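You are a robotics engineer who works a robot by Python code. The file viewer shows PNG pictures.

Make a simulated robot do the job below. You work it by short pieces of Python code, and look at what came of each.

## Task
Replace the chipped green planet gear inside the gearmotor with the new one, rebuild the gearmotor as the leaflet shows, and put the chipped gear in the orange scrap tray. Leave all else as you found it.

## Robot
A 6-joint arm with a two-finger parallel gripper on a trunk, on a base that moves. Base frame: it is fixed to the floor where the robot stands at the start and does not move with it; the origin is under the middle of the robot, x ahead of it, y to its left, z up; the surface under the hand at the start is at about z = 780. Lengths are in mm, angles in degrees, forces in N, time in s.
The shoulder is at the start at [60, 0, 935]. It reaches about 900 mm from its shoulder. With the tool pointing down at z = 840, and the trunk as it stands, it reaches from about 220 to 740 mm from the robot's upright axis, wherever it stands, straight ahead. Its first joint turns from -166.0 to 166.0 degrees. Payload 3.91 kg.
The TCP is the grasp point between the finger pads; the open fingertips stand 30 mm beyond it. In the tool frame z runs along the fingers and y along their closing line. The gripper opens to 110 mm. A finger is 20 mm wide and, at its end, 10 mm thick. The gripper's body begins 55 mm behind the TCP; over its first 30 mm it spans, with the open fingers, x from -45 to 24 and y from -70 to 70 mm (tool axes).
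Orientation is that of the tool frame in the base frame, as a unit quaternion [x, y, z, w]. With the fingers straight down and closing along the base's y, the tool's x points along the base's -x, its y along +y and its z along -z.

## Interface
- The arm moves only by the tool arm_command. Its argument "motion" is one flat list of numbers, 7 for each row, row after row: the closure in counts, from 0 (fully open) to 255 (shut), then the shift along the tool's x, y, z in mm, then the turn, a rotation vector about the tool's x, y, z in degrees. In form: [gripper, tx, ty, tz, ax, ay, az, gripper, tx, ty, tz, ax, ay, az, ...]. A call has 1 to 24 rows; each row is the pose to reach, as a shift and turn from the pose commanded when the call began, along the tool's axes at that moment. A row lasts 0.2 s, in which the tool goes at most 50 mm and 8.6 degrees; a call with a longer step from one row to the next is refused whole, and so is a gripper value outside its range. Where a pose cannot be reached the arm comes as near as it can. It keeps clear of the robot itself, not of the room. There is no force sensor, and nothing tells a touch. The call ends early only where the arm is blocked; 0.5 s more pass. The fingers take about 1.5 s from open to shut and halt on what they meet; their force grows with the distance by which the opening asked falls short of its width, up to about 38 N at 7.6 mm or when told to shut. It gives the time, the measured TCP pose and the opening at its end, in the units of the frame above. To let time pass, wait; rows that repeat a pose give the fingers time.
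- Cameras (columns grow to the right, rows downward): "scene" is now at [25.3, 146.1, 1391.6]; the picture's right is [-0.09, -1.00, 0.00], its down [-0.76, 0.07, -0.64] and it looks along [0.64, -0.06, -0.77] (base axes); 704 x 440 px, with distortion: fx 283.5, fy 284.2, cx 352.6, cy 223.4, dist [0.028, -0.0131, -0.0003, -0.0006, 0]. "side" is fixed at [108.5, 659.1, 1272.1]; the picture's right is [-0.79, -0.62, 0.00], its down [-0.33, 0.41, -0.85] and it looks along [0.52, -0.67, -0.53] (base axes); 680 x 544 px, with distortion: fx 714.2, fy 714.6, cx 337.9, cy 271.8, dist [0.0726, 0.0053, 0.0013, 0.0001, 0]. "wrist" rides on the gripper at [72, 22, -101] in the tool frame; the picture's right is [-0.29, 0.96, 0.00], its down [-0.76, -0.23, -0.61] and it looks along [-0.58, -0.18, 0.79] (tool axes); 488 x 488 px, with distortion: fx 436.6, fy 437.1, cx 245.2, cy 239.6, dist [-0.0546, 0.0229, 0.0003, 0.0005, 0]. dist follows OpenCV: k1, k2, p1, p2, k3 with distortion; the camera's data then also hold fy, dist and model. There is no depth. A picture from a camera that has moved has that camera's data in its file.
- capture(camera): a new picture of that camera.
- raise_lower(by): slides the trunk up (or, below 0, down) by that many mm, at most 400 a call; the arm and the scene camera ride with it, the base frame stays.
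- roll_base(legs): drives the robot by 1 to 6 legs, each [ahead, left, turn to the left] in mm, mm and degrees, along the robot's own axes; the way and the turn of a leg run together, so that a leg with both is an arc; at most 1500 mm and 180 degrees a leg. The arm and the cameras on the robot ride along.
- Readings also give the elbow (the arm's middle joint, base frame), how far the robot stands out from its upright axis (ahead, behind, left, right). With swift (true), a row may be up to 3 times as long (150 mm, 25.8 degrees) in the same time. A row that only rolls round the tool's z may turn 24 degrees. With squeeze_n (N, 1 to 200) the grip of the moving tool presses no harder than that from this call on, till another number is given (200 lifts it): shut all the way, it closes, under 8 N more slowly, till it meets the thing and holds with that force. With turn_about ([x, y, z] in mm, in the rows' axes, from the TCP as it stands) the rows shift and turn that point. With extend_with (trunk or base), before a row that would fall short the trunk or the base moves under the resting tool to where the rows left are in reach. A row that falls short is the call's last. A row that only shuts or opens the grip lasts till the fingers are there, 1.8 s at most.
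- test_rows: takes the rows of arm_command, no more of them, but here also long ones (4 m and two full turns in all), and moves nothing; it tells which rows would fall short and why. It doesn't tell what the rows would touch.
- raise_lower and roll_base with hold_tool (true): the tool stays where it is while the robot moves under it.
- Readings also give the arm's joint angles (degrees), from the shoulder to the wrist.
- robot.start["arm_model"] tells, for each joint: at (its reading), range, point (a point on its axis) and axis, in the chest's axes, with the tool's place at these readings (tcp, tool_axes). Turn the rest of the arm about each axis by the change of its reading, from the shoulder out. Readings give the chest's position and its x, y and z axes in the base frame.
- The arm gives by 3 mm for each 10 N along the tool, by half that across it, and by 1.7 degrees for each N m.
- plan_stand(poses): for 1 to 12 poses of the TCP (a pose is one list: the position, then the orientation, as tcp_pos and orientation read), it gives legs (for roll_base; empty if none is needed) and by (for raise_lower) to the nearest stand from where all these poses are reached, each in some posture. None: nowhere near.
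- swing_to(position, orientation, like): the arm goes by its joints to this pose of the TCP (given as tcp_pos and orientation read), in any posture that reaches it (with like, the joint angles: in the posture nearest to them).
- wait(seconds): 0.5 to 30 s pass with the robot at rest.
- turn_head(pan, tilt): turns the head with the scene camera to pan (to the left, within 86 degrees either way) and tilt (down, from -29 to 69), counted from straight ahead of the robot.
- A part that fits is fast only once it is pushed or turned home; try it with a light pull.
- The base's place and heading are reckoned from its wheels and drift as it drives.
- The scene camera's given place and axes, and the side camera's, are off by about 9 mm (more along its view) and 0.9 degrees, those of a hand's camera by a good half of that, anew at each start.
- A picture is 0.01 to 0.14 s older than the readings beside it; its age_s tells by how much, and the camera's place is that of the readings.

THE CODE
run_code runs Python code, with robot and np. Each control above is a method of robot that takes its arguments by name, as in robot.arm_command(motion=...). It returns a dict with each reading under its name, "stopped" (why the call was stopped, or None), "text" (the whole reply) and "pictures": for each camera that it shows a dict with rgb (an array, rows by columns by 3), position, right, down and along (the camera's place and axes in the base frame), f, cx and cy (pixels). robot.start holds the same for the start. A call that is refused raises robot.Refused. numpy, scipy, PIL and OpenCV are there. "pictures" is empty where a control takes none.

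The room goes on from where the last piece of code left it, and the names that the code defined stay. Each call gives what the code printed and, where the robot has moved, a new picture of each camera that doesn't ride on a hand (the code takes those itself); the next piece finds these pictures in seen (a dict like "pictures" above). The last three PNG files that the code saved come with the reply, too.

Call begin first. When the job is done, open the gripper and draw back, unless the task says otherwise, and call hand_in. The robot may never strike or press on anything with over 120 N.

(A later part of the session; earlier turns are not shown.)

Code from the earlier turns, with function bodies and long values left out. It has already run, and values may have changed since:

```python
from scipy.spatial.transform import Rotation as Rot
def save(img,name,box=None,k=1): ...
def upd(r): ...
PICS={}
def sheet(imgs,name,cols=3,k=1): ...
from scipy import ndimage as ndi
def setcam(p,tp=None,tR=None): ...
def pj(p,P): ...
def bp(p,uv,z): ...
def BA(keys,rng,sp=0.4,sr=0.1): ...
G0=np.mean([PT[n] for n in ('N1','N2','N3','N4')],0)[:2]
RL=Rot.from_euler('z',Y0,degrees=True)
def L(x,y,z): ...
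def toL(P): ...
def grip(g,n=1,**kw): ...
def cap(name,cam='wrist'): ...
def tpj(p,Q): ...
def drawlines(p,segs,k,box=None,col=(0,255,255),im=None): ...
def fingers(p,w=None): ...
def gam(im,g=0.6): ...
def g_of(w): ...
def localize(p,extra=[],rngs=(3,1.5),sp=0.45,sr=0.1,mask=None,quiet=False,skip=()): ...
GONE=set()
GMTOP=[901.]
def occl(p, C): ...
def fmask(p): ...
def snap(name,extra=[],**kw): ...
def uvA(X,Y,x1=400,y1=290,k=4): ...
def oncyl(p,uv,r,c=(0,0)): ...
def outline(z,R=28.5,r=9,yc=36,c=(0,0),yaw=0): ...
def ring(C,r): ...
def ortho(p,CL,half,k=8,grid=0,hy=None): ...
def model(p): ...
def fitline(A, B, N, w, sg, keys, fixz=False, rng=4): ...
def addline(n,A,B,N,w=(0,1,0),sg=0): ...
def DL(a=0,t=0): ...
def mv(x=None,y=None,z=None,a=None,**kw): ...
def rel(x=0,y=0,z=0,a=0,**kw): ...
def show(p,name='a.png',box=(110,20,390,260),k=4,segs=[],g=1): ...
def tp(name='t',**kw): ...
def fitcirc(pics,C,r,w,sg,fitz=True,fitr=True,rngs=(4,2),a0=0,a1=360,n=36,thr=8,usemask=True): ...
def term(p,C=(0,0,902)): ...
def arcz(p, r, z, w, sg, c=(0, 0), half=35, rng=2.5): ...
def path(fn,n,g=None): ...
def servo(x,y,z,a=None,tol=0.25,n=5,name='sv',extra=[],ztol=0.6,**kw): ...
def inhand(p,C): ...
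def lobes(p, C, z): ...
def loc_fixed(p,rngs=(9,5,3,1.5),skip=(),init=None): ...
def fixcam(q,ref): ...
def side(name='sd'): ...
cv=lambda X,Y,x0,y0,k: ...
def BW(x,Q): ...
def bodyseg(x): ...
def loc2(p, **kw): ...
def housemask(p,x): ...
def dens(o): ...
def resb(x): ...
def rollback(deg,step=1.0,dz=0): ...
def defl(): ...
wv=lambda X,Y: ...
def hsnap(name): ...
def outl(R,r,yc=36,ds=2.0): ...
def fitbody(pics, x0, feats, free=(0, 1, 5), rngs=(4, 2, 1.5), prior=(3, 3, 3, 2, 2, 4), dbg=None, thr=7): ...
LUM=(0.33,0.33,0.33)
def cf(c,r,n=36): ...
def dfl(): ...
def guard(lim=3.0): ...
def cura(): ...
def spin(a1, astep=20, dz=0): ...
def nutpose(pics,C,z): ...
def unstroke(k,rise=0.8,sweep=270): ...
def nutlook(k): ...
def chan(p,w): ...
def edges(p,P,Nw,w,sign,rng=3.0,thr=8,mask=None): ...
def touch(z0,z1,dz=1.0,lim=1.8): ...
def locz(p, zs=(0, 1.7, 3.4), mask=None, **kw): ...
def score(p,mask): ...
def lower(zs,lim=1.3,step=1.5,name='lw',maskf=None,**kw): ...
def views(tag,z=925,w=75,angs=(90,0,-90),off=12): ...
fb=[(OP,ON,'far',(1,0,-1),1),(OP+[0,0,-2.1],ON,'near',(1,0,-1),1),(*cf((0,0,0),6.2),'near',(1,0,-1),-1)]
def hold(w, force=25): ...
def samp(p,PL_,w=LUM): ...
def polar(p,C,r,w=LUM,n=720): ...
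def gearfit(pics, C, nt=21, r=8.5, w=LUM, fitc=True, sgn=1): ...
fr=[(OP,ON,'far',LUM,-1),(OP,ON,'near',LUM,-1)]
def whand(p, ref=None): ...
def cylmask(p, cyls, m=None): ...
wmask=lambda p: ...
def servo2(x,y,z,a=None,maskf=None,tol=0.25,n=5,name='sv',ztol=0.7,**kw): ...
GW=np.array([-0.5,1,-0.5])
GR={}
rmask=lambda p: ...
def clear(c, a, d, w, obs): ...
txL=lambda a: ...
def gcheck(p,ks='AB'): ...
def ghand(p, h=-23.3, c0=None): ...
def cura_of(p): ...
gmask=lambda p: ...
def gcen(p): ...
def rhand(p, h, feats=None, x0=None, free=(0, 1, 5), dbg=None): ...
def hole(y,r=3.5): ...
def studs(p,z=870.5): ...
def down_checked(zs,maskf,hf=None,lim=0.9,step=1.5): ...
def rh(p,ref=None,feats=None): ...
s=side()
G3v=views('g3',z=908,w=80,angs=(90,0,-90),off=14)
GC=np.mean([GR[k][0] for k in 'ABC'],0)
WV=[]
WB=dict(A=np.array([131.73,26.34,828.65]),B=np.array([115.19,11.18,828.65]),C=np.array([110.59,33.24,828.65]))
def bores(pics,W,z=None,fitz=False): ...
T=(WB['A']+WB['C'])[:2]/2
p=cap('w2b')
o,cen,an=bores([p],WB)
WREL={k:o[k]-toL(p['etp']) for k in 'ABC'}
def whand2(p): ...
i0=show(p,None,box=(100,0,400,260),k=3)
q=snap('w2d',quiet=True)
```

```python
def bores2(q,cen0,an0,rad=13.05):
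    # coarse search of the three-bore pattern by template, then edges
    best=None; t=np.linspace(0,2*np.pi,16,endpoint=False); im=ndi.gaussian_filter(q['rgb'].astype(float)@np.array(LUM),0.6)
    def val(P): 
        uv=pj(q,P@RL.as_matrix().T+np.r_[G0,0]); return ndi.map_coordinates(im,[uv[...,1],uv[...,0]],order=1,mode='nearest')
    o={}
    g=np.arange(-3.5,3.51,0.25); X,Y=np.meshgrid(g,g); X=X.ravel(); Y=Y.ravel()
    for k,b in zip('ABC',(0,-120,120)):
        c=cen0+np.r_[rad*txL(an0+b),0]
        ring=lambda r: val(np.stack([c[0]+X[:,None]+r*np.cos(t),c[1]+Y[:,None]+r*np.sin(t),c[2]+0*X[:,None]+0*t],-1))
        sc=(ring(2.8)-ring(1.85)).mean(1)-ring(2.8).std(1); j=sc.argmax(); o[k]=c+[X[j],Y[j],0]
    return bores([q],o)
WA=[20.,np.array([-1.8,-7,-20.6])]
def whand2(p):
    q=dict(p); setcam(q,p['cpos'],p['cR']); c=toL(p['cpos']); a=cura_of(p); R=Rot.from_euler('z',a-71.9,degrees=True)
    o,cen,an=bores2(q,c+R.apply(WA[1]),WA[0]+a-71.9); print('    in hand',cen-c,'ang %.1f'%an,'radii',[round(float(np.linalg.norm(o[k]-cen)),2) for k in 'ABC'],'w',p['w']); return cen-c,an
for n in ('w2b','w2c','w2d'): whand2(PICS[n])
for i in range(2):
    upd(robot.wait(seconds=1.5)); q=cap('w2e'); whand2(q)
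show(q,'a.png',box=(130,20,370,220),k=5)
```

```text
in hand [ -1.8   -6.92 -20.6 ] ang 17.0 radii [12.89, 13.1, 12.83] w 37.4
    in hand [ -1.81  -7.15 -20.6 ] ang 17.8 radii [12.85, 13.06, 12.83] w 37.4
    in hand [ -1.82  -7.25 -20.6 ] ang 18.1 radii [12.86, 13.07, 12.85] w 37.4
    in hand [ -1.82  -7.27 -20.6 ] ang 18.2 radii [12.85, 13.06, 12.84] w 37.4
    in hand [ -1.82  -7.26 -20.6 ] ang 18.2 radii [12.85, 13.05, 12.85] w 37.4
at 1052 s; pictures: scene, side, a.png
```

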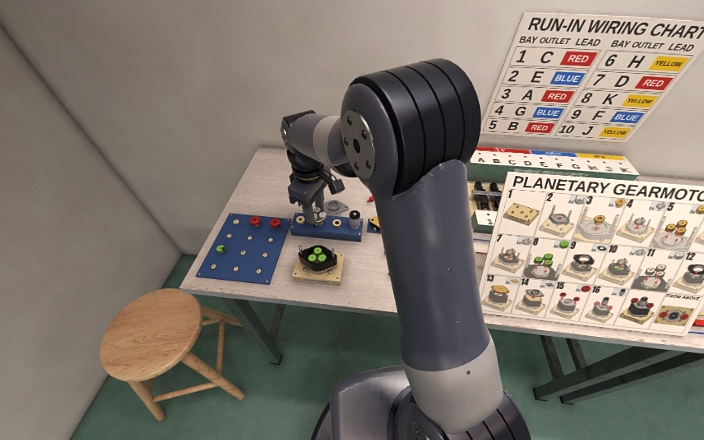

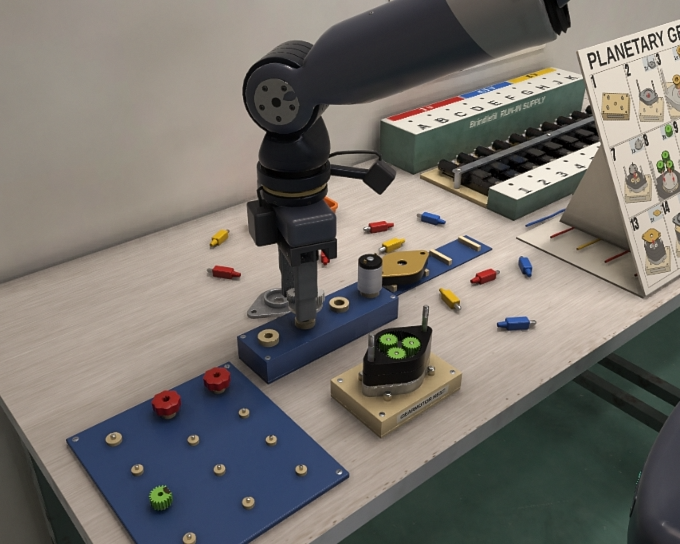

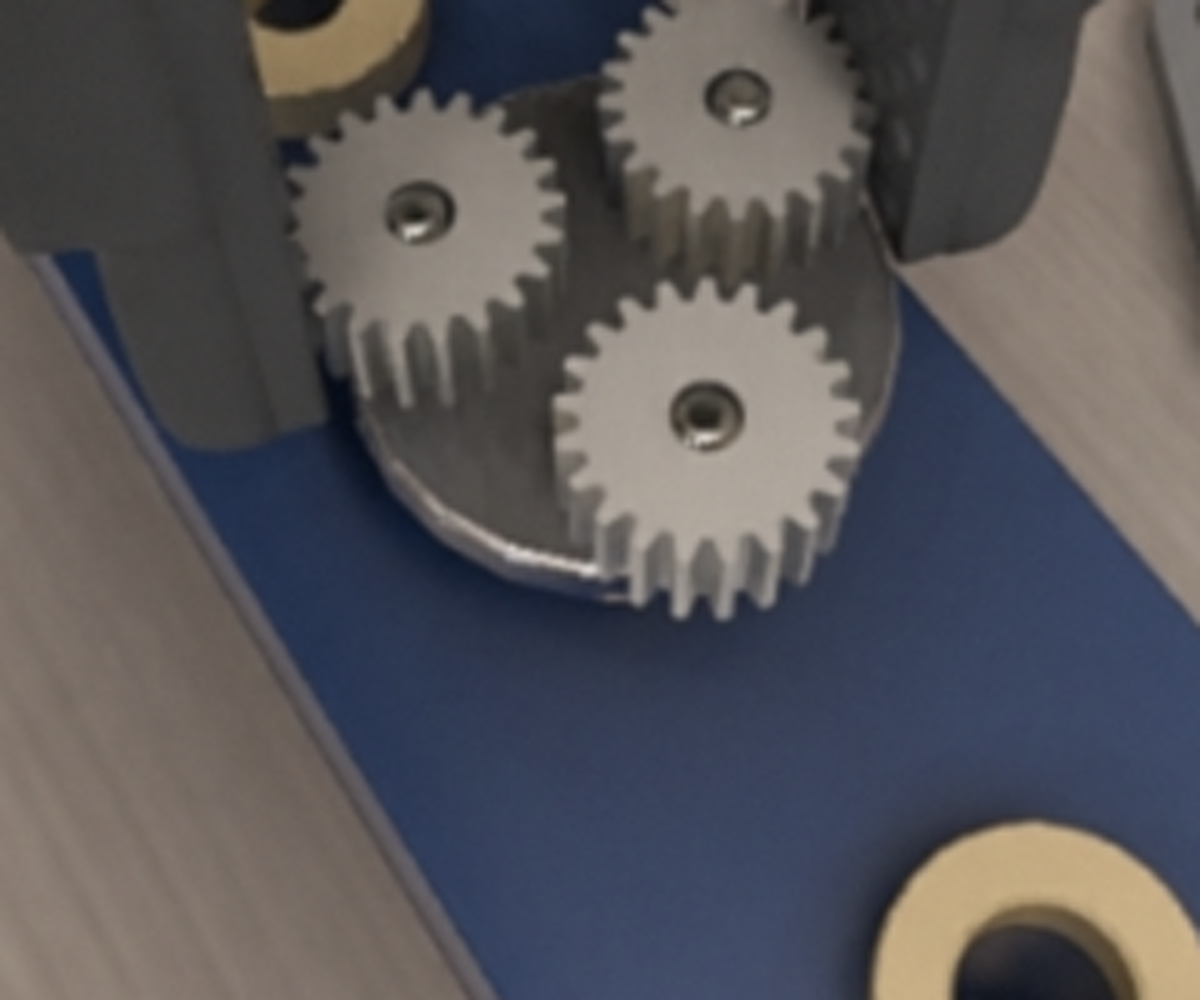

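```python
mv(z=922,step=10,quiet=True); WOFF=Rot.from_euler('z',-5,degrees=True).apply([-1.82,-7.26,0])[:2]; T=GC[:2]-WOFF
mv(T[0],T[1],922,66.9,step=15,quiet=True); upd(robot.wait(seconds=0.5)); W2ref=whand2(cap('t'))
WOFF=W2ref[0][:2]; T=GC[:2]-WOFF; print(T)
def wh(p):
    c,an=whand2(p); return np.hypot(*(c-W2ref[0])[:2])>0.7
p=servo2(T[0],T[1],888,maskf=wmask,step=5); wh(p)
p,ok=down_checked([885,883.5,882,880,878,876,875],wmask,wh,lim=0.8)
show(p,'a.png',box=(100,0,400,260),k=4)
s=side(); save(gam(s['rgb'][270:400,335:465],0.7),'b.png',None,7)
```

```text
in hand [ -2.43  -7.07 -20.6 ] ang 13.3 radii [12.84, 13.04, 12.84] w 37.4
[1.51 7.49]
servo 4 tcpL [  1.76   7.97 887.76] cmd [  1.87   7.84 888.6 ] drot [ 0.07  0.11 -0.06]
    in hand [ -2.41  -7.07 -20.6 ] ang 13.3 radii [12.84, 13.02, 12.84] w 37.4
 z 885.0 tcpL [  2.23   7.29 883.86] dz -1.14 (meas -0.9) w 37.4 sc 102 drot [ 0.09  0.09 -0.05]
    in hand [ -2.41  -7.07 -20.6 ] ang 13.3 radii [12.84, 13.02, 12.85] w 37.4
 z 883.5 tcpL [  1.81   7.74 882.46] dz -1.04 (meas -1.2) w 37.4 sc 101 drot [ 0.08  0.11 -0.05]
    in hand [ -2.41  -7.07 -20.6 ] ang 13.3 radii [12.83, 13.02, 12.85] w 37.4
 z 882.0 tcpL [  1.46   7.26 881.19] dz -0.81 (meas 0.1) w 37.4 sc 100 drot [ 0.08  0.1  -0.07]
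    in hand [ -2.41  -7.07 -20.6 ] ang 13.3 radii [12.84, 13.02, 12.84] w 37.4
 z 880.0 tcpL [  1.9    8.04 879.19] dz -0.81 (meas -0.2) w 37.4 sc 101 drot [ 0.09  0.09 -0.06]
    in hand [ -2.41  -7.07 -20.6 ] ang 13.3 radii [12.84, 13.01, 12.84] w 37.4
 z 878.0 tcpL [  2.26   7.79 877.5 ] dz -0.50 (meas -0.9) w 37.4 sc 97 drot [ 0.11  0.07 -0.05]
    in hand [ -2.42  -7.07 -20.6 ] ang 13.3 radii [12.84, 13.01, 12.84] w 37.4
 z 876.0 tcpL [  2.11   7.45 875.29] dz -0.71 (meas -0.1) w 37.4 sc 92 drot [ 0.09  0.06 -0.05]
    in hand [ -2.41  -7.07 -20.6 ] ang 13.3 radii [12.84, 13.01, 12.84] w 37.4
 z 875.0 tcpL [  2.04   7.75 874.46] dz -0.54 (meas -0.2) w 37.4 sc 93 drot [ 0.09  0.06 -0.05]
    in hand [ -2.42  -7.07 -20.6 ] ang 13.3 radii [12.84, 13.01, 12.83] w 37.4
at 1072 s; pictures: scene, side, a.png, b.png
```

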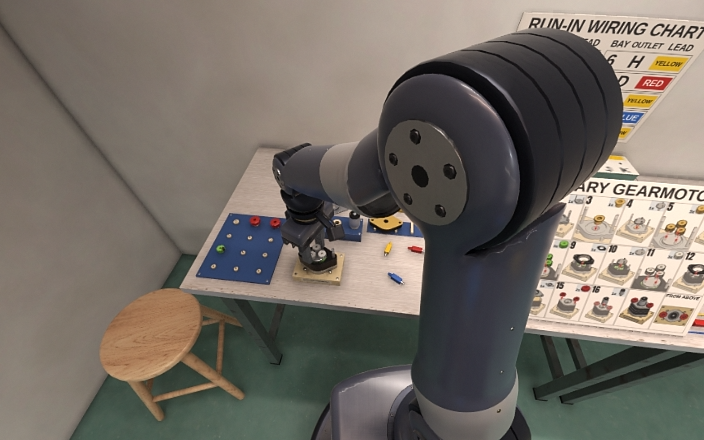

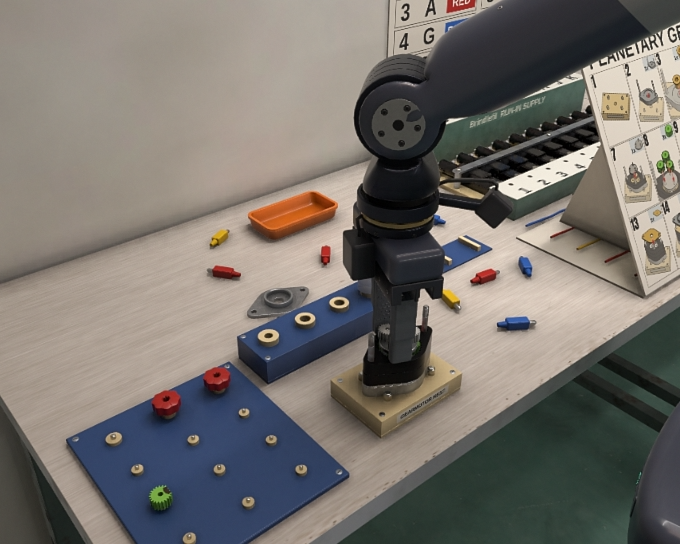

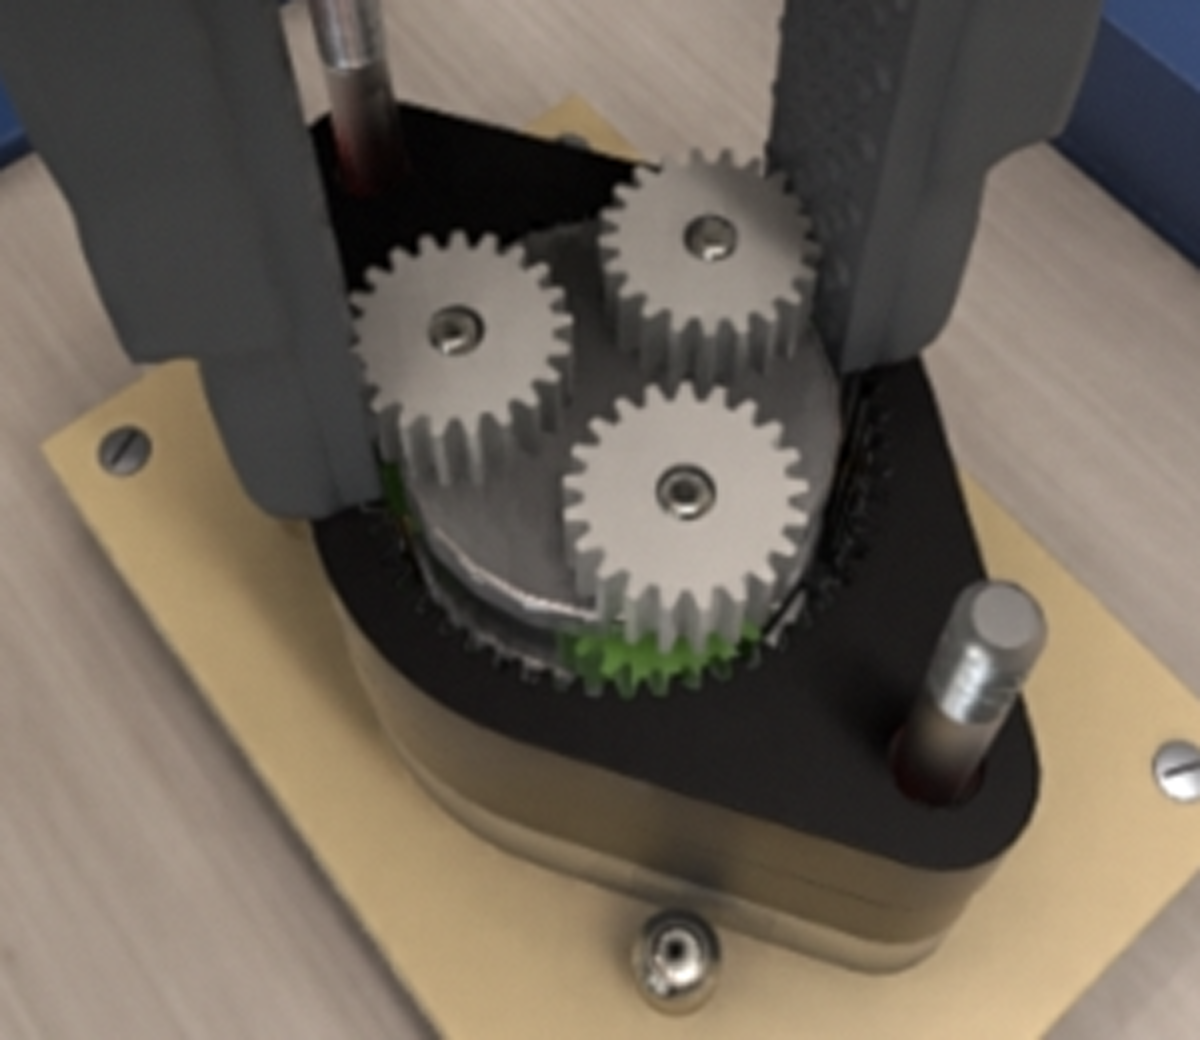

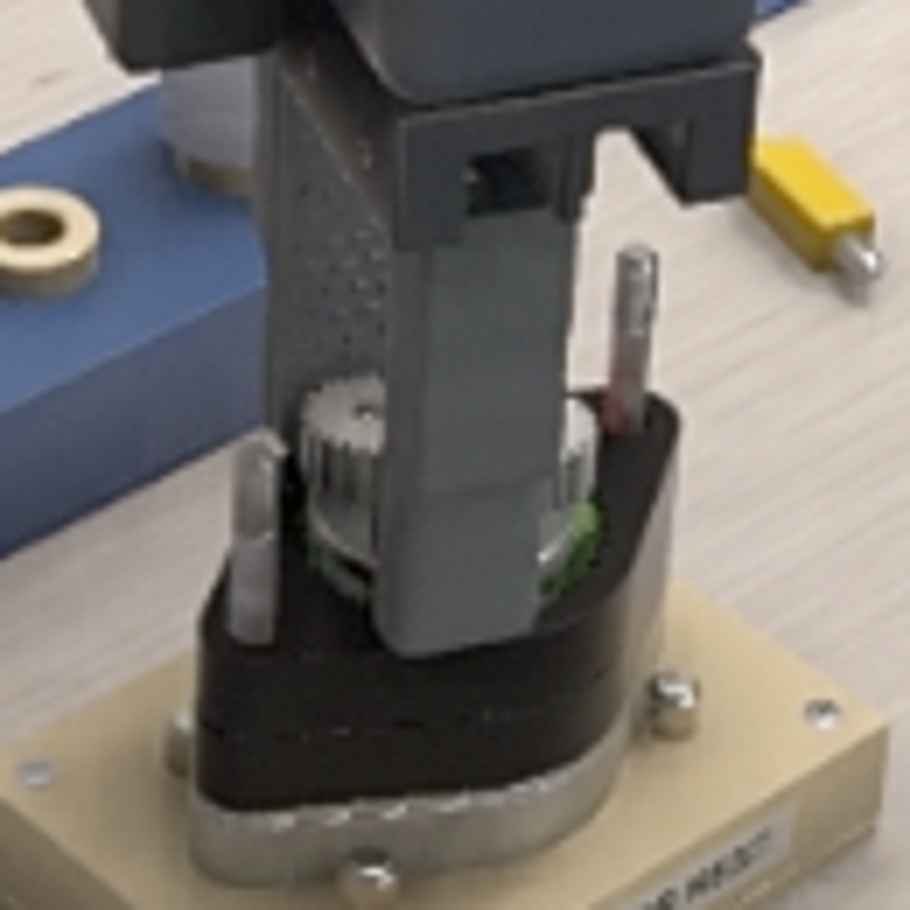

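```python
rel(0,-0.3,0,quiet=True); print(grip(g_of(48),n=2)); mv(z=890,step=4,quiet=True); GMTOP[0]=854; GONE.discard('C2')
W3=views('w3',z=912,w=75,angs=(90,0,-90),off=14)
o,cen,an=bores2(W3[0],np.array([-0.4,0.4,854.0]),13.3); o,cen,an=bores(W3,o,fitz=True); print(o,cen,an)
R2=fitbody(W3,[-0.45,0,841,0,0,1.0],fr[:1],free=(0,1,2,5))
sheet([gam(ortho(q,(0,0,854),30,10),0.9) for q in W3],'a.png',cols=3)
sheet([gam(ortho(q,(0,y,870.5),6,30,grid=2),0.8) for y in (35.7,-35.7) for q in W3],'b.png',cols=3)
print([k for k in PICS if k.startswith('r3') or k.startswith('br') or k.startswith('ri')]); print(list(PICS)[-140:-60])
```

```text
47.3
{'A': array([ 12.18,   3.76, 854.02]), 'B': array([ -4.25, -11.64, 854.15]), 'C': array([ -9.28,  10.29, 854.02])} [ -0.45   0.8  854.06] 13.044282157856742
fit [ -0.36   0.06 840.94   0.     0.     1.13] n 149 rms 0.53 sd [0.03 0.05 0.06 0.1 ]
['r3']
['k4s_10', 'k4_15', 'k4s_15', 'k4_20', 'k4s_20', 'k4_23', 'k4s_23', 'k4_25', 'k4s_25', 'k4_28', 'k4s_28', 'k10', 'k11', 'k12', 'k13', 'k14', 'k15', 'k16', 'k17', 'k18', 'k18s', 'k19', 'k20', 'k21', 'k22', 'n21', 'n20', 'n22', 'u0', 'u1', 'u2', 'u3', 'u4', 'u5', 'u6', 'u7', 'lw', 'u8', 'u9', 'u4b', 'c0', 'c1', 'c2', 'c3', 'c4', 'c5', 'c6', 'c7', 'c8', 'b2', 'b0', 'b1', 'b3', 'b4', 'b5', 'b6_180', 'b6_90', 'b6_0', 'b6_-90', 'r0', 'r1', 'r2', 'r3', 'r4', 'r5', 'r6', 'r7', 'r8', 'w0_180', 'w0_90', 'w0_0', 'w0_-90', 'wc0', 'wc1', 'wc2', 'wc3', 'wc4', 'wc_884', 'wc_890', 'wc_897']
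at 1082 s; pictures: scene, side, a.png, b.png
```

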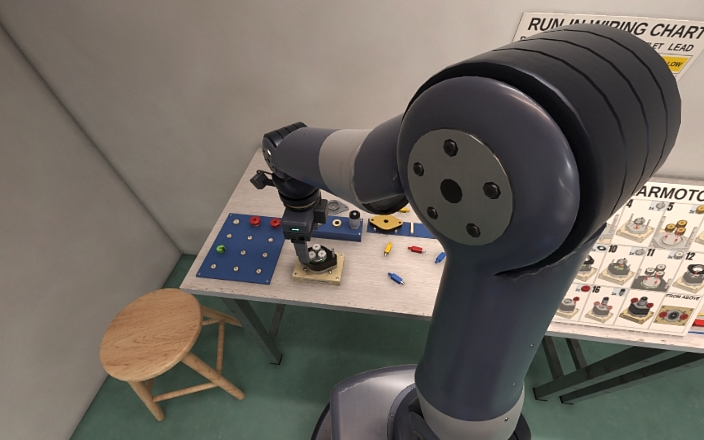

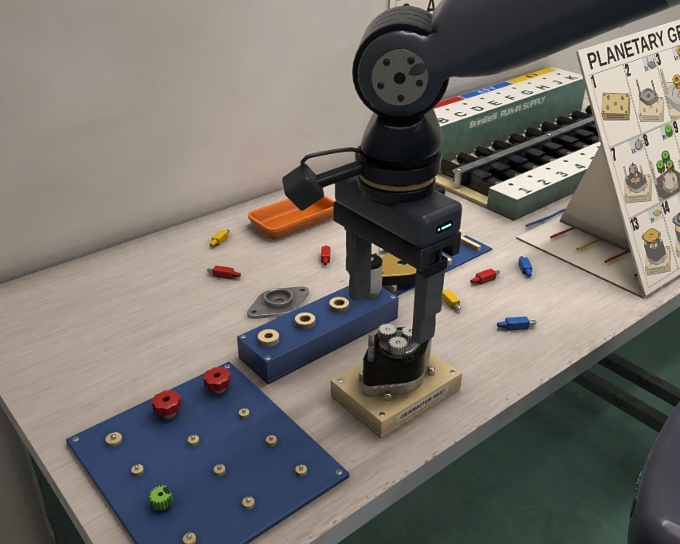

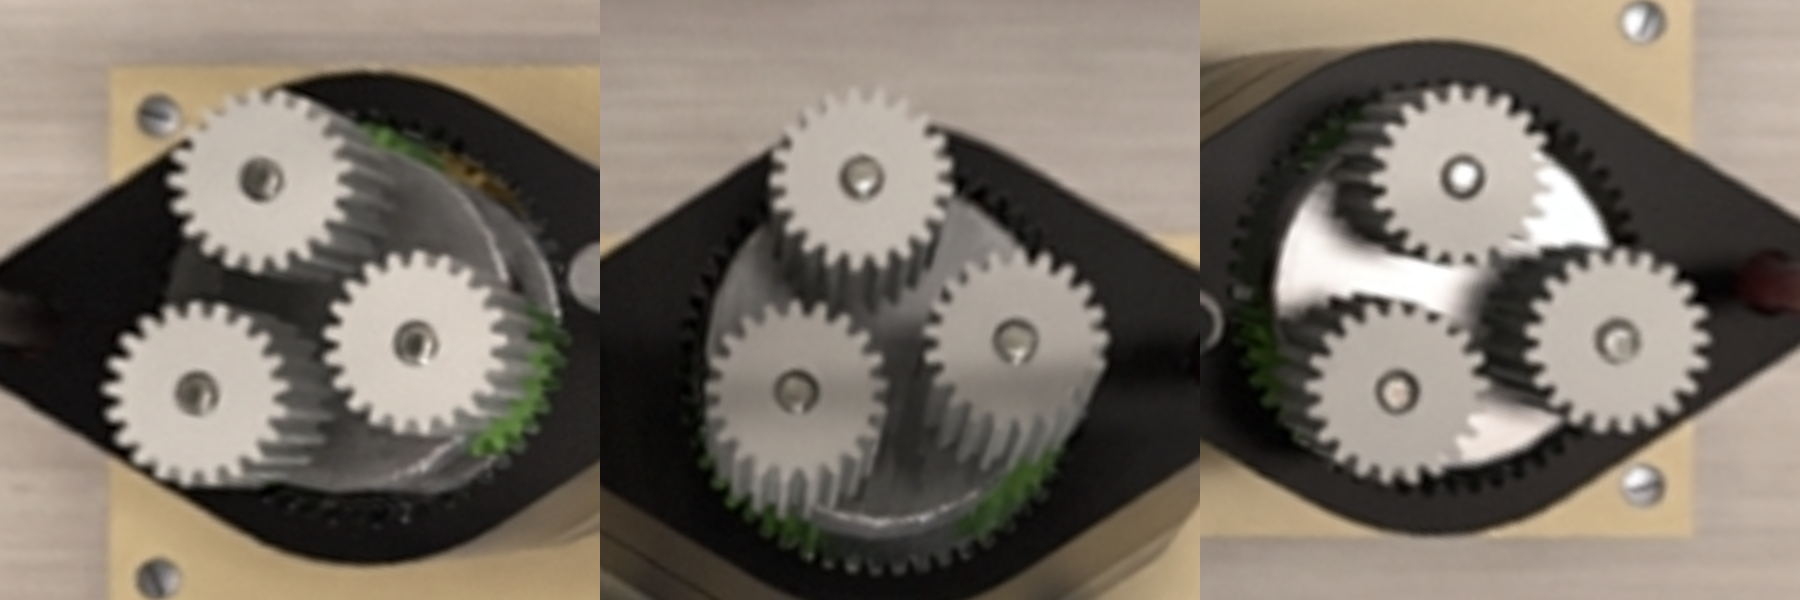

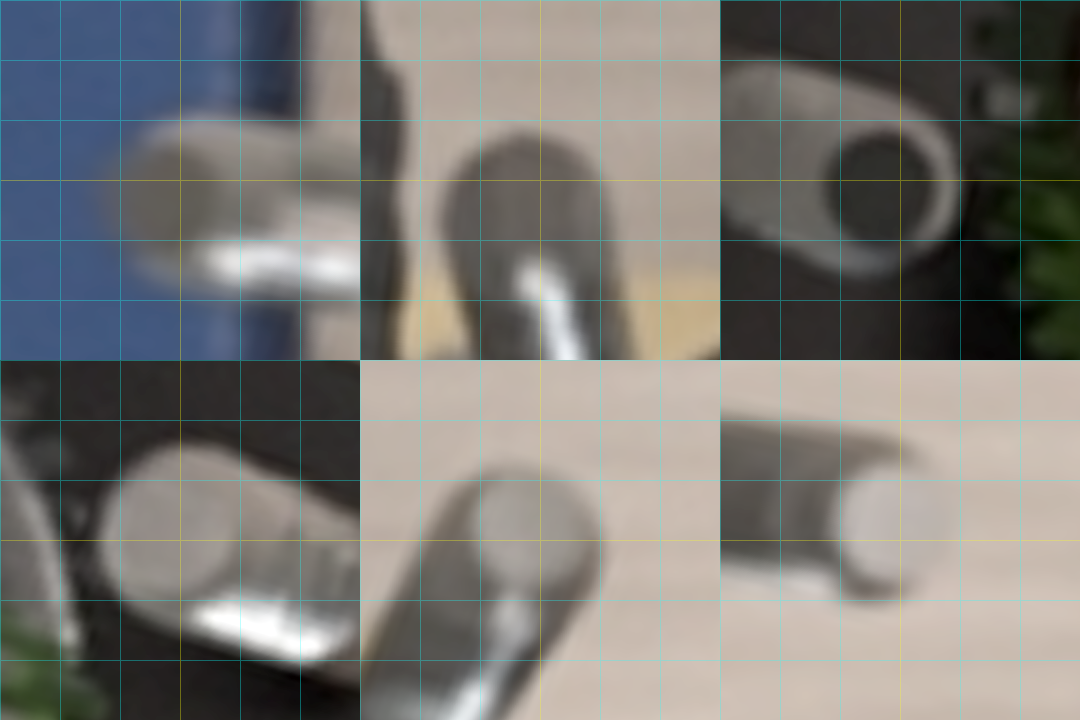

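```python
for n in ('r1','r2','r3','r4','r5','r6','r7','r8'):
    if n in PICS: print(n,toL(PICS[n]['cpos']),cura_of(PICS[n]),PICS[n]['w'])
print([[np.shape(u) if np.ndim(u)>1 else u for u in f] for f in fb],[f[0][0] for f in fb])
spin(0); grip(g_of(62)); mv(149.5-10,-150.9,925,step=25,quiet=True); RV=[]
for a in (0,90):
    u=txL(a); spin(a); mv(149.5-10*u[0],-150.9-10*u[1],900,quiet=True); RV.append(snap('rv_%d'%a))
sheet([show(q,None,box=(80,0,420,300),k=2,g=0.8) for q in RV]+[show(PICS[n],None,box=(80,0,420,300),k=2,g=0.8) for n in ('r3','r5')],'a.png',cols=2)
```

```text
r1 [  0.23  -0.08 876.84] 91.1 53.3
r2 [  0.23  -0.08 879.84] 91.1 53.3
r3 [ -0.17  -0.08 883.84] 91.1 53.3
r4 [ -0.17  -0.08 889.84] 91.1 53.3
r5 [ -0.17  -0.08 934.84] 91.1 53.3
r6 [ 149.5 -150.9  850. ] 89.99999999999999 53.3
r7 [ 149.5 -150.9  824.4] 89.99999999999999 62.2
r8 [ 149.5 -150.9  850. ] 89.99999999999999 62.2
[[(104, 3), (104, 3), 'far', (1, 0, -1), 1], [(104, 3), (104, 3), 'near', (1, 0, -1), 1], [(36, 3), (36, 3), 'near', (1, 0, -1), -1]] [array([ 22.82, -13.87,   0.  ]), array([ 22.82, -13.87,  -2.1 ]), array([6.2, 0. , 0. ])]
loc: tcpL [ 139.11 -150.07  900.13] dL [-0.39  0.83  0.13] drot [0.01 0.02 0.09] sd [0.19 0.18 0.18] rms 0.39 51 K3 r 
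loc: tcpL [ 149.45 -160.99  899.78] dL [-0.05 -0.09 -0.22] drot [-0.01  0.01  0.01] sd [0.19 0.24 0.32] rms 0.43 21 K3 r
at 1091 s; pictures: scene, side, a.png
```

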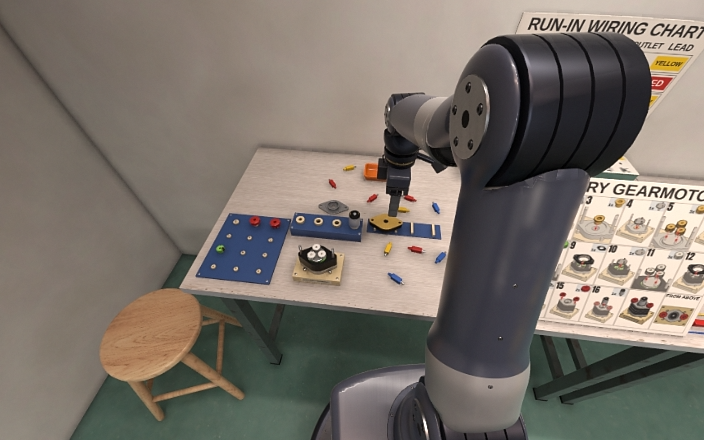

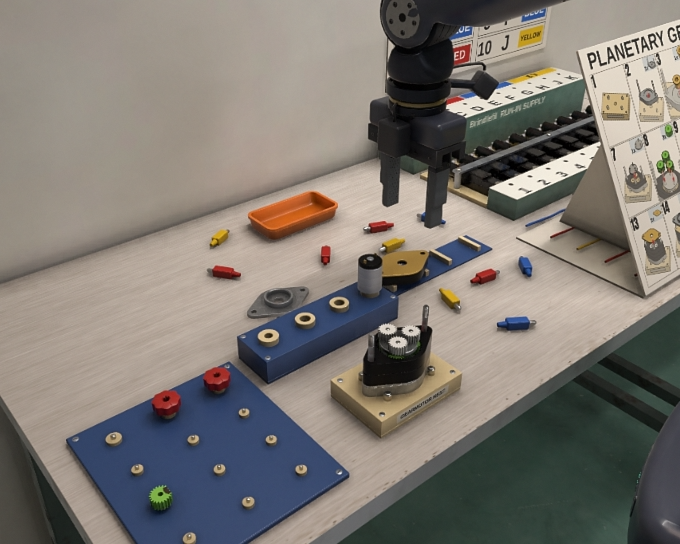

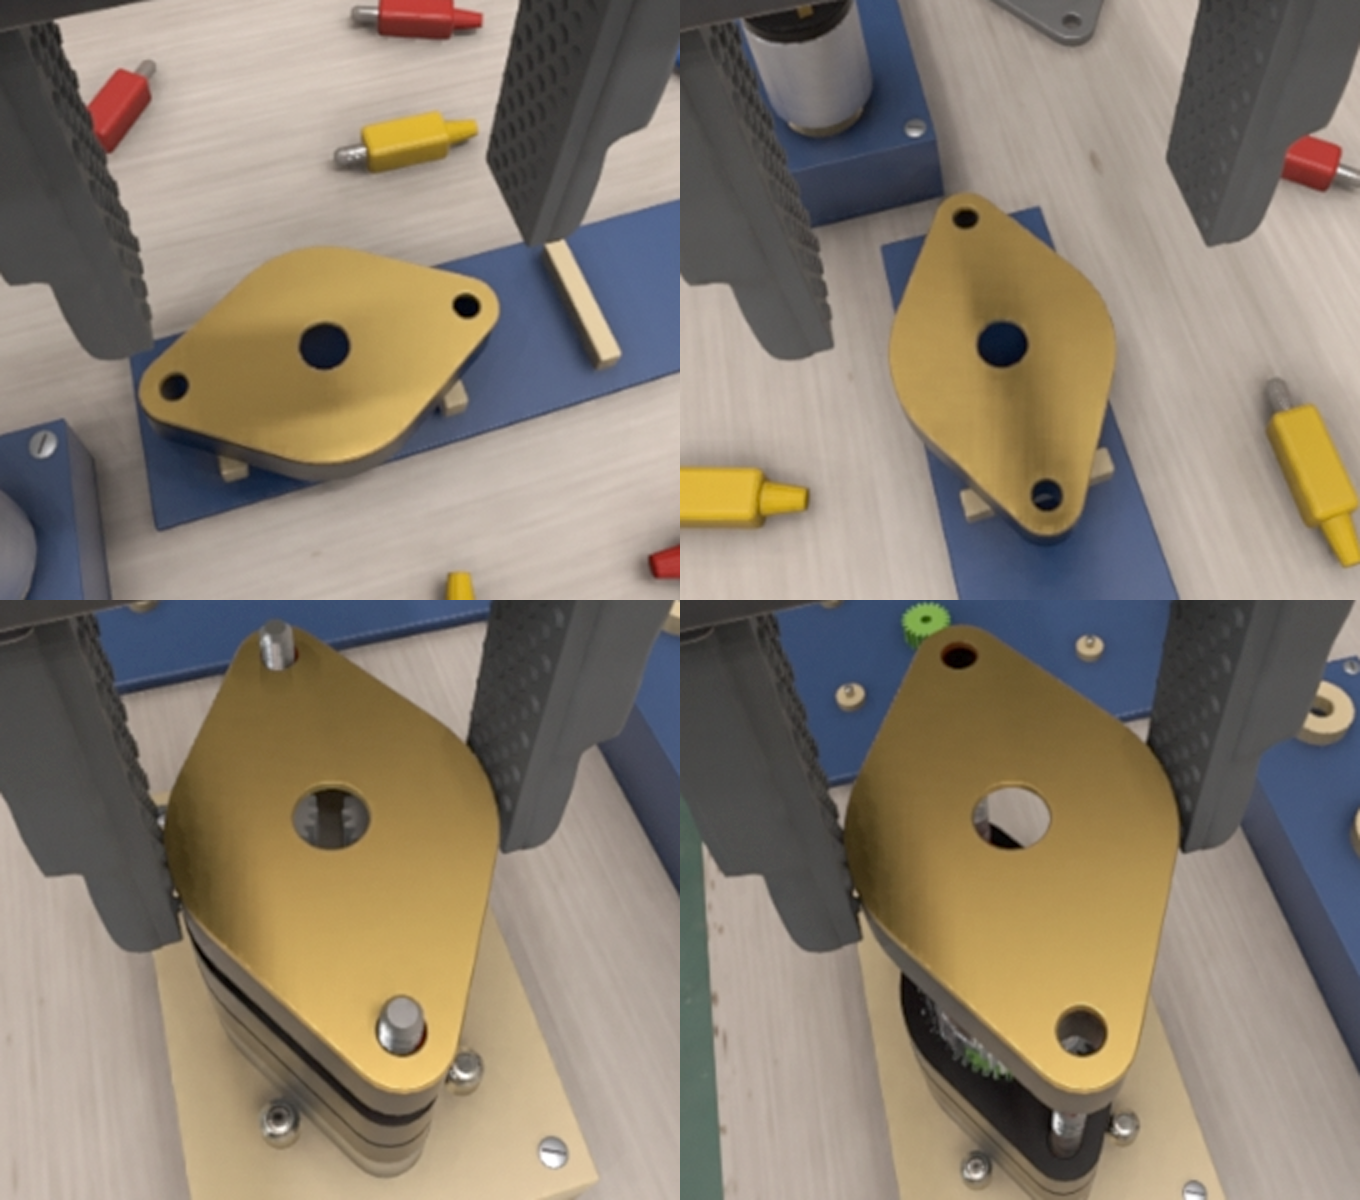

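```python
BRW=(1,0,-1)
fbh=list(fb)+[(*hole(-35.8,3.4),'all',BRW,-1),(*hole(35.8,3.4),'all',BRW,-1)]
mv(149.5,-150.9,850,step=15,quiet=True); mv(z=824.4,step=4,quiet=True); upd(robot.wait(seconds=0.5)); p=cap('r3_re'); defl()
for q in (PICS['r1'],PICS['r5'],PICS['r6'],PICS['r7'],p):
    rhand(q,-20.3,fbh,free=(0,1,2,5),dbg='a.png' if q is p else None)
```

```text
defl L [ 1.73 -0.28 -0.8 ] rot [-0.11  0.23  0.04]
fit [  0.18   0.25 855.87   0.     0.     0.89] n 108 rms 0.69 sd [0.03 0.07 0.11 0.07]
   rel [ -0.06   0.33 -20.97   0.     0.    -0.21]
fit [ -0.35  -0.39 914.89   0.     0.     0.66] n 122 rms 0.69 sd [0.03 0.06 0.11 0.07]
   rel [ -0.18  -0.31 -19.96   0.     0.    -0.44]
fit [ 149.35 -150.96  829.63    0.      0.     -0.21] n 132 rms 0.65 sd [0.03 0.06 0.1  0.06]
   rel [ -0.15  -0.06 -20.37   0.     0.    -0.21]
fit [ 149.1  -151.35  805.49    0.      0.     -0.04] n 147 rms 0.64 sd [0.02 0.05 0.1  0.06]
   rel [ -0.4   -0.45 -18.91   0.     0.    -0.04]
fit [ 149.01 -150.36  805.45    0.      0.     -0.12] n 150 rms 0.59 sd [0.02 0.05 0.09 0.06]
   rel [ -0.49   0.54 -18.95   0.     0.    -0.12]
at 1095 s; pictures: scene, side, a.png
```

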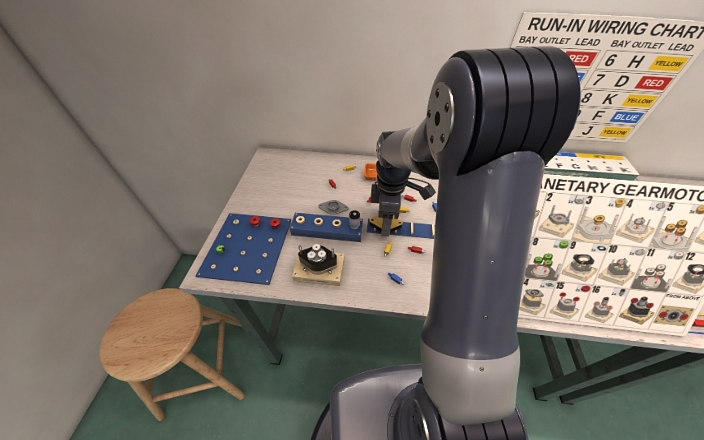

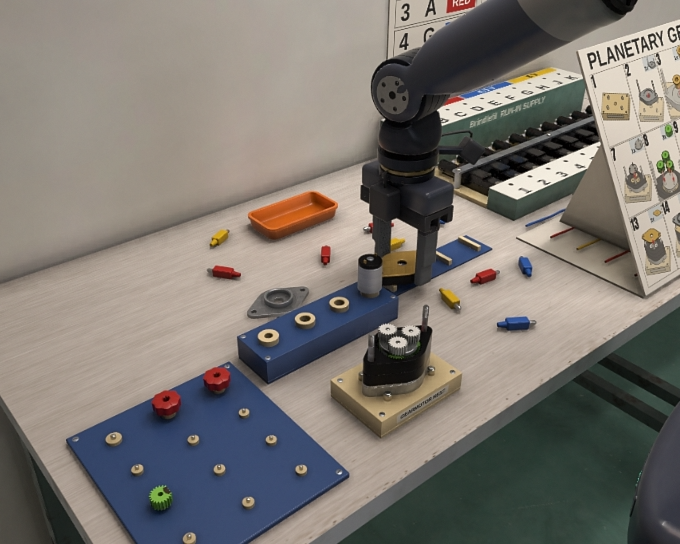

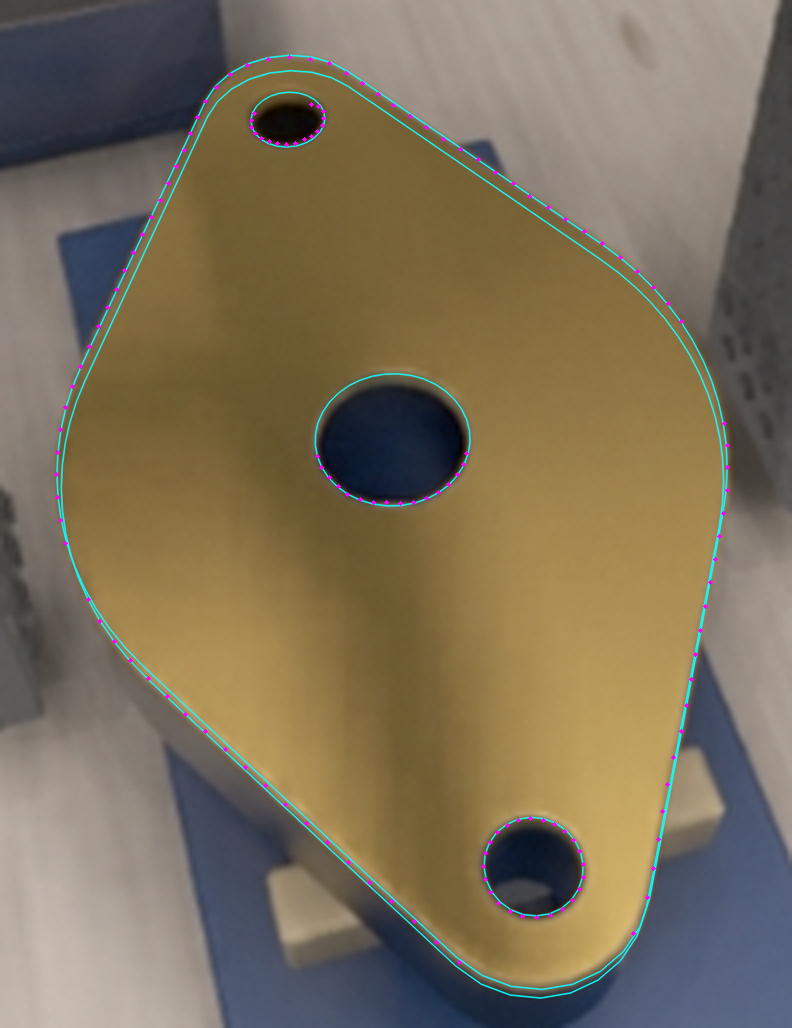

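```python
rel(-0.3,0.4,1.0,step=1.5,quiet=True)
print(grip(g_of(57),squeeze_n=7)); print(grip(g_of(51),n=3,squeeze_n=7)); print(hold(53.4,28))
mv(z=840,step=4,quiet=True); mv(z=925,step=12,quiet=True); mv(0,0.3,925,step=15,quiet=True); upd(robot.wait(seconds=0.5)); q=cap('r3_in')
RO=rhand(q,-20.2,fbh,free=(0,1,2,5),dbg='b.png')
TG=np.array([-0.1,0.45]); ya=0.8
zc=870.5+15.4-RO[2]; print('contact z',zc)
rmask=lambda p: cylmask(p,[((0,0),28,-37,-19),((0,20),19,-37,-19),((0,-20),19,-37,-19),((0,36),9.5,-37,-19),((0,-36),9.5,-37,-19)])
p=servo2(TG[0]-RO[0],TG[1]-RO[1],zc+2.5,90+ya-RO[5],maskf=rmask,step=3,n=4)
show(p,'a.png',box=(100,0,400,280),k=4,g=0.7)
```

```text
58.4
53.8
53.2
fit [ -0.13   1.48 905.25   0.     0.    -0.26] n 126 rms 0.76 sd [0.03 0.07 0.11 0.07]
   rel [ -0.13   1.18 -19.75   0.     0.    -0.26]
contact z 905.650095749088
servo 0 tcpL [  0.02  -0.74 907.86] cmd [  0.03  -0.73 908.15] drot [-0.06  0.06  0.04]
at 1107 s; pictures: scene, side, b.png, a.png
```

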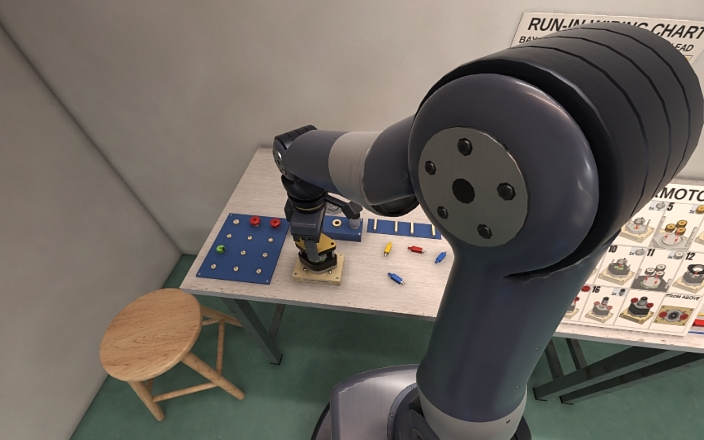

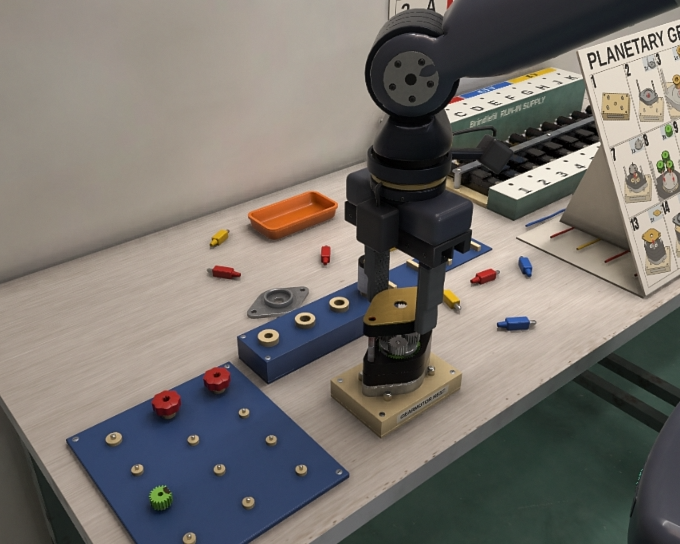

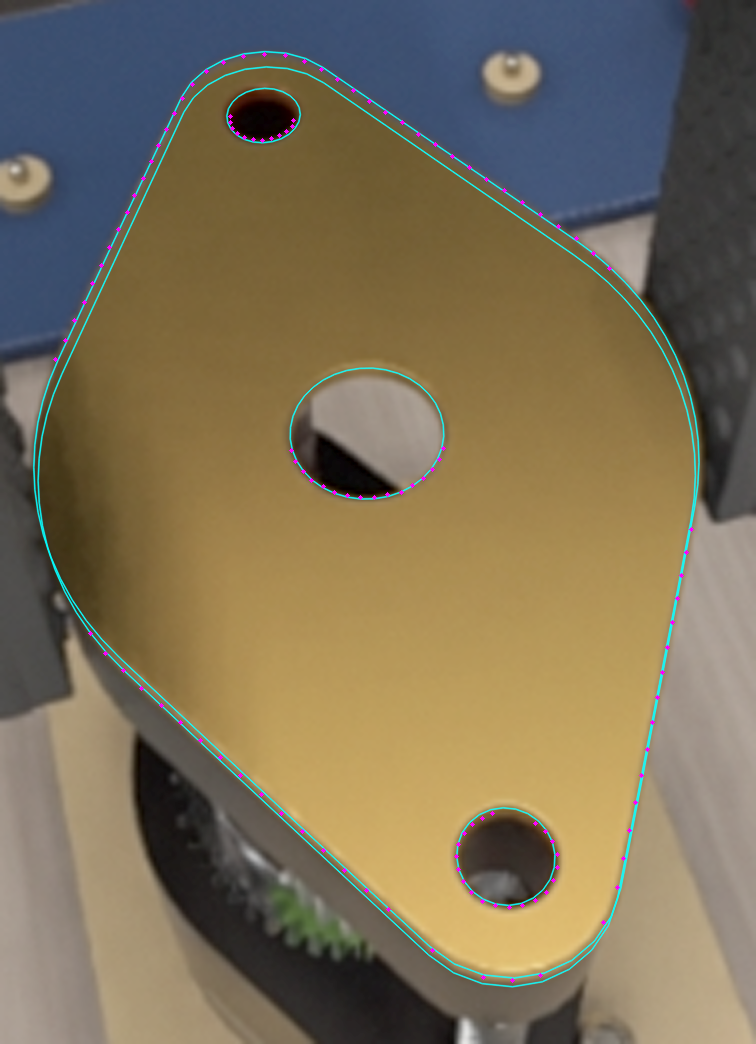

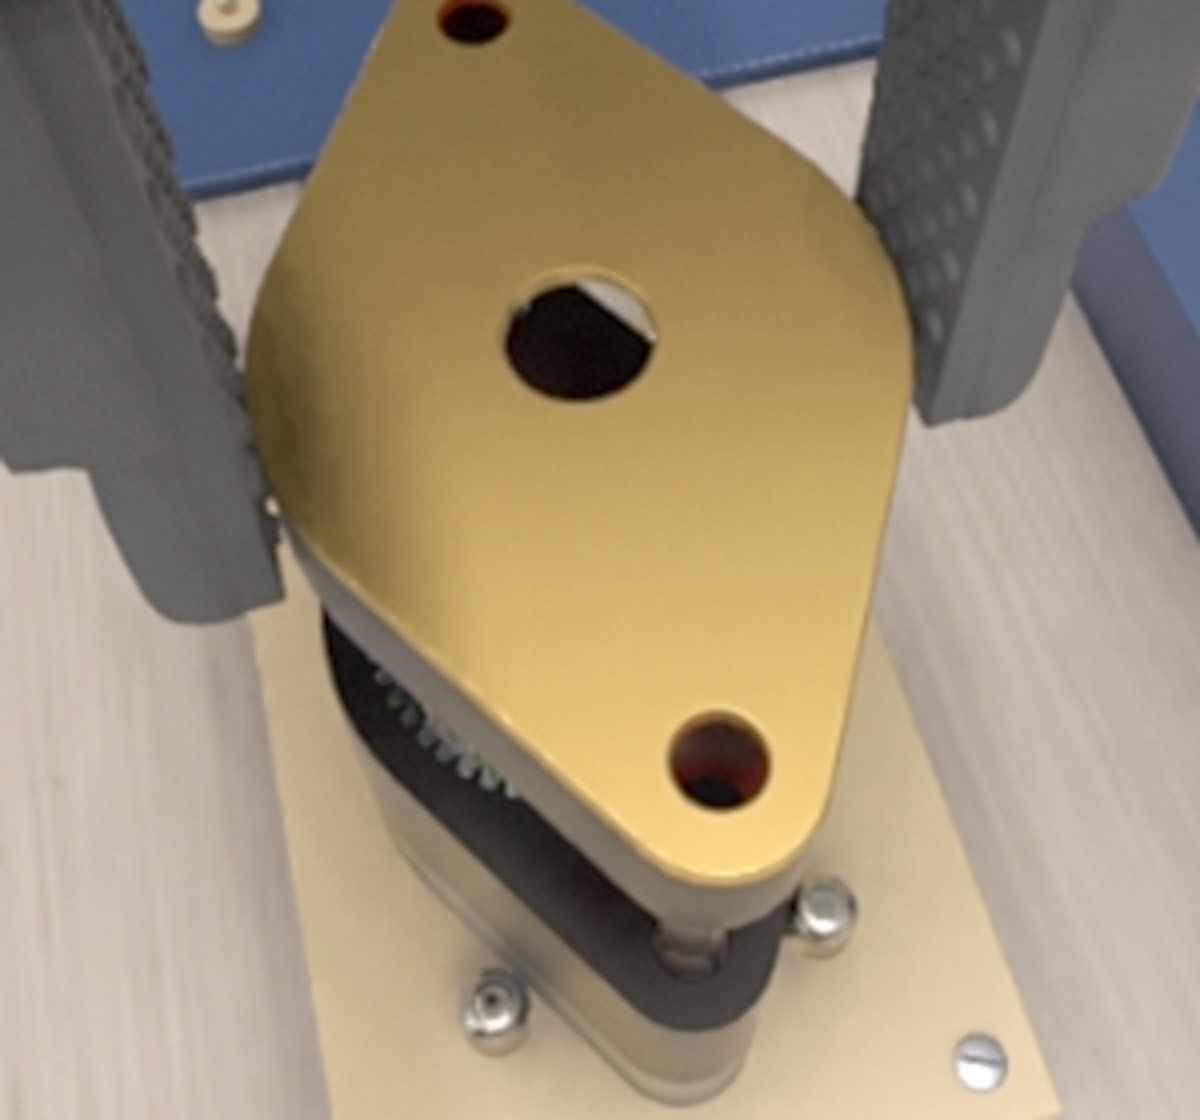

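```python
rb=lambda p: rh(p,RO,fbh)
p,ok=down_checked([905.5,904,902.5,899,894,892,890.5,889,887.5,885],rmask,rb)
show(p,'a.png',box=(100,0,400,280),k=4,g=0.7)
s=side(); save(gam(s['rgb'][270:400,335:465],0.7),'b.png',None,7)
```

```text
z 905.5 tcpL [ -0.25  -1.34 904.71] dz -0.79 (meas -1.0) w 53.2 sc 110 drot [-0.04  0.07  0.06]
    in-hand change [-0.02  0.01 -0.14  0.08]
 z 904.0 tcpL [  0.18  -1.19 903.6 ] dz -0.40 (meas -0.4) w 53.2 sc 109 drot [-0.04  0.06  0.06]
    in-hand change [-0.02  0.01 -0.13  0.05]
 z 902.5 tcpL [ -0.24  -0.98 902.13] dz -0.37 (meas 0.3) w 53.2 sc 107 drot [-0.05  0.07  0.06]
    in-hand change [-0.03 -0.04 -0.09  0.03]
 z 899.0 tcpL [  0.3   -0.96 898.37] dz -0.63 (meas -0.3) w 53.2 sc 99 drot [-0.02  0.01  0.03]
    in-hand change [-0.03 -0.04 -0.11  0.03]
 z 894.0 tcpL [  0.23  -0.91 892.9 ] dz -1.10 (meas -1.7) w 53.2 sc 77 drot [-0.01  0.01  0.04]
    in-hand change [-0.03 -0.   -0.16  0.07]
 z 892.0 tcpL [ -0.35  -1.21 891.4 ] dz -0.60 (meas -1.3) w 53.2 sc 72 drot [-0.04  0.06  0.04]
    in-hand change [-0.    0.11 -0.34  0.1 ]
 z 890.5 tcpL [  0.27  -1.4  890.18] dz -0.32 (meas -0.7) w 53.2 sc 68 drot [-0.04  0.02  0.02]
    in-hand change [-0.01  0.15 -0.39  0.13]
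 z 889.0 tcpL [  0.02  -0.96 888.13] dz -0.87 (meas -1.2) w 53.2 sc 71 drot [-0.03  0.03  0.03]
    in-hand change [-0.01  0.18 -0.37  0.04]
 z 887.5 tcpL [  0.37  -1.16 887.34] dz -0.16 (meas 0.6) w 53.2 sc 66 drot [-0.03  0.03  0.03]
    in-hand change [-0.02  0.22 -0.44  0.13]
 z 885.0 tcpL [  0.23  -1.12 884.57] dz -0.43 (meas 0.7) w 53.2 sc 67 drot [-0.03  0.    0.03]
    in-hand change [ 0.05  0.48 -0.73  0.2 ]
at 1119 s; pictures: scene, side, a.png, b.png
```

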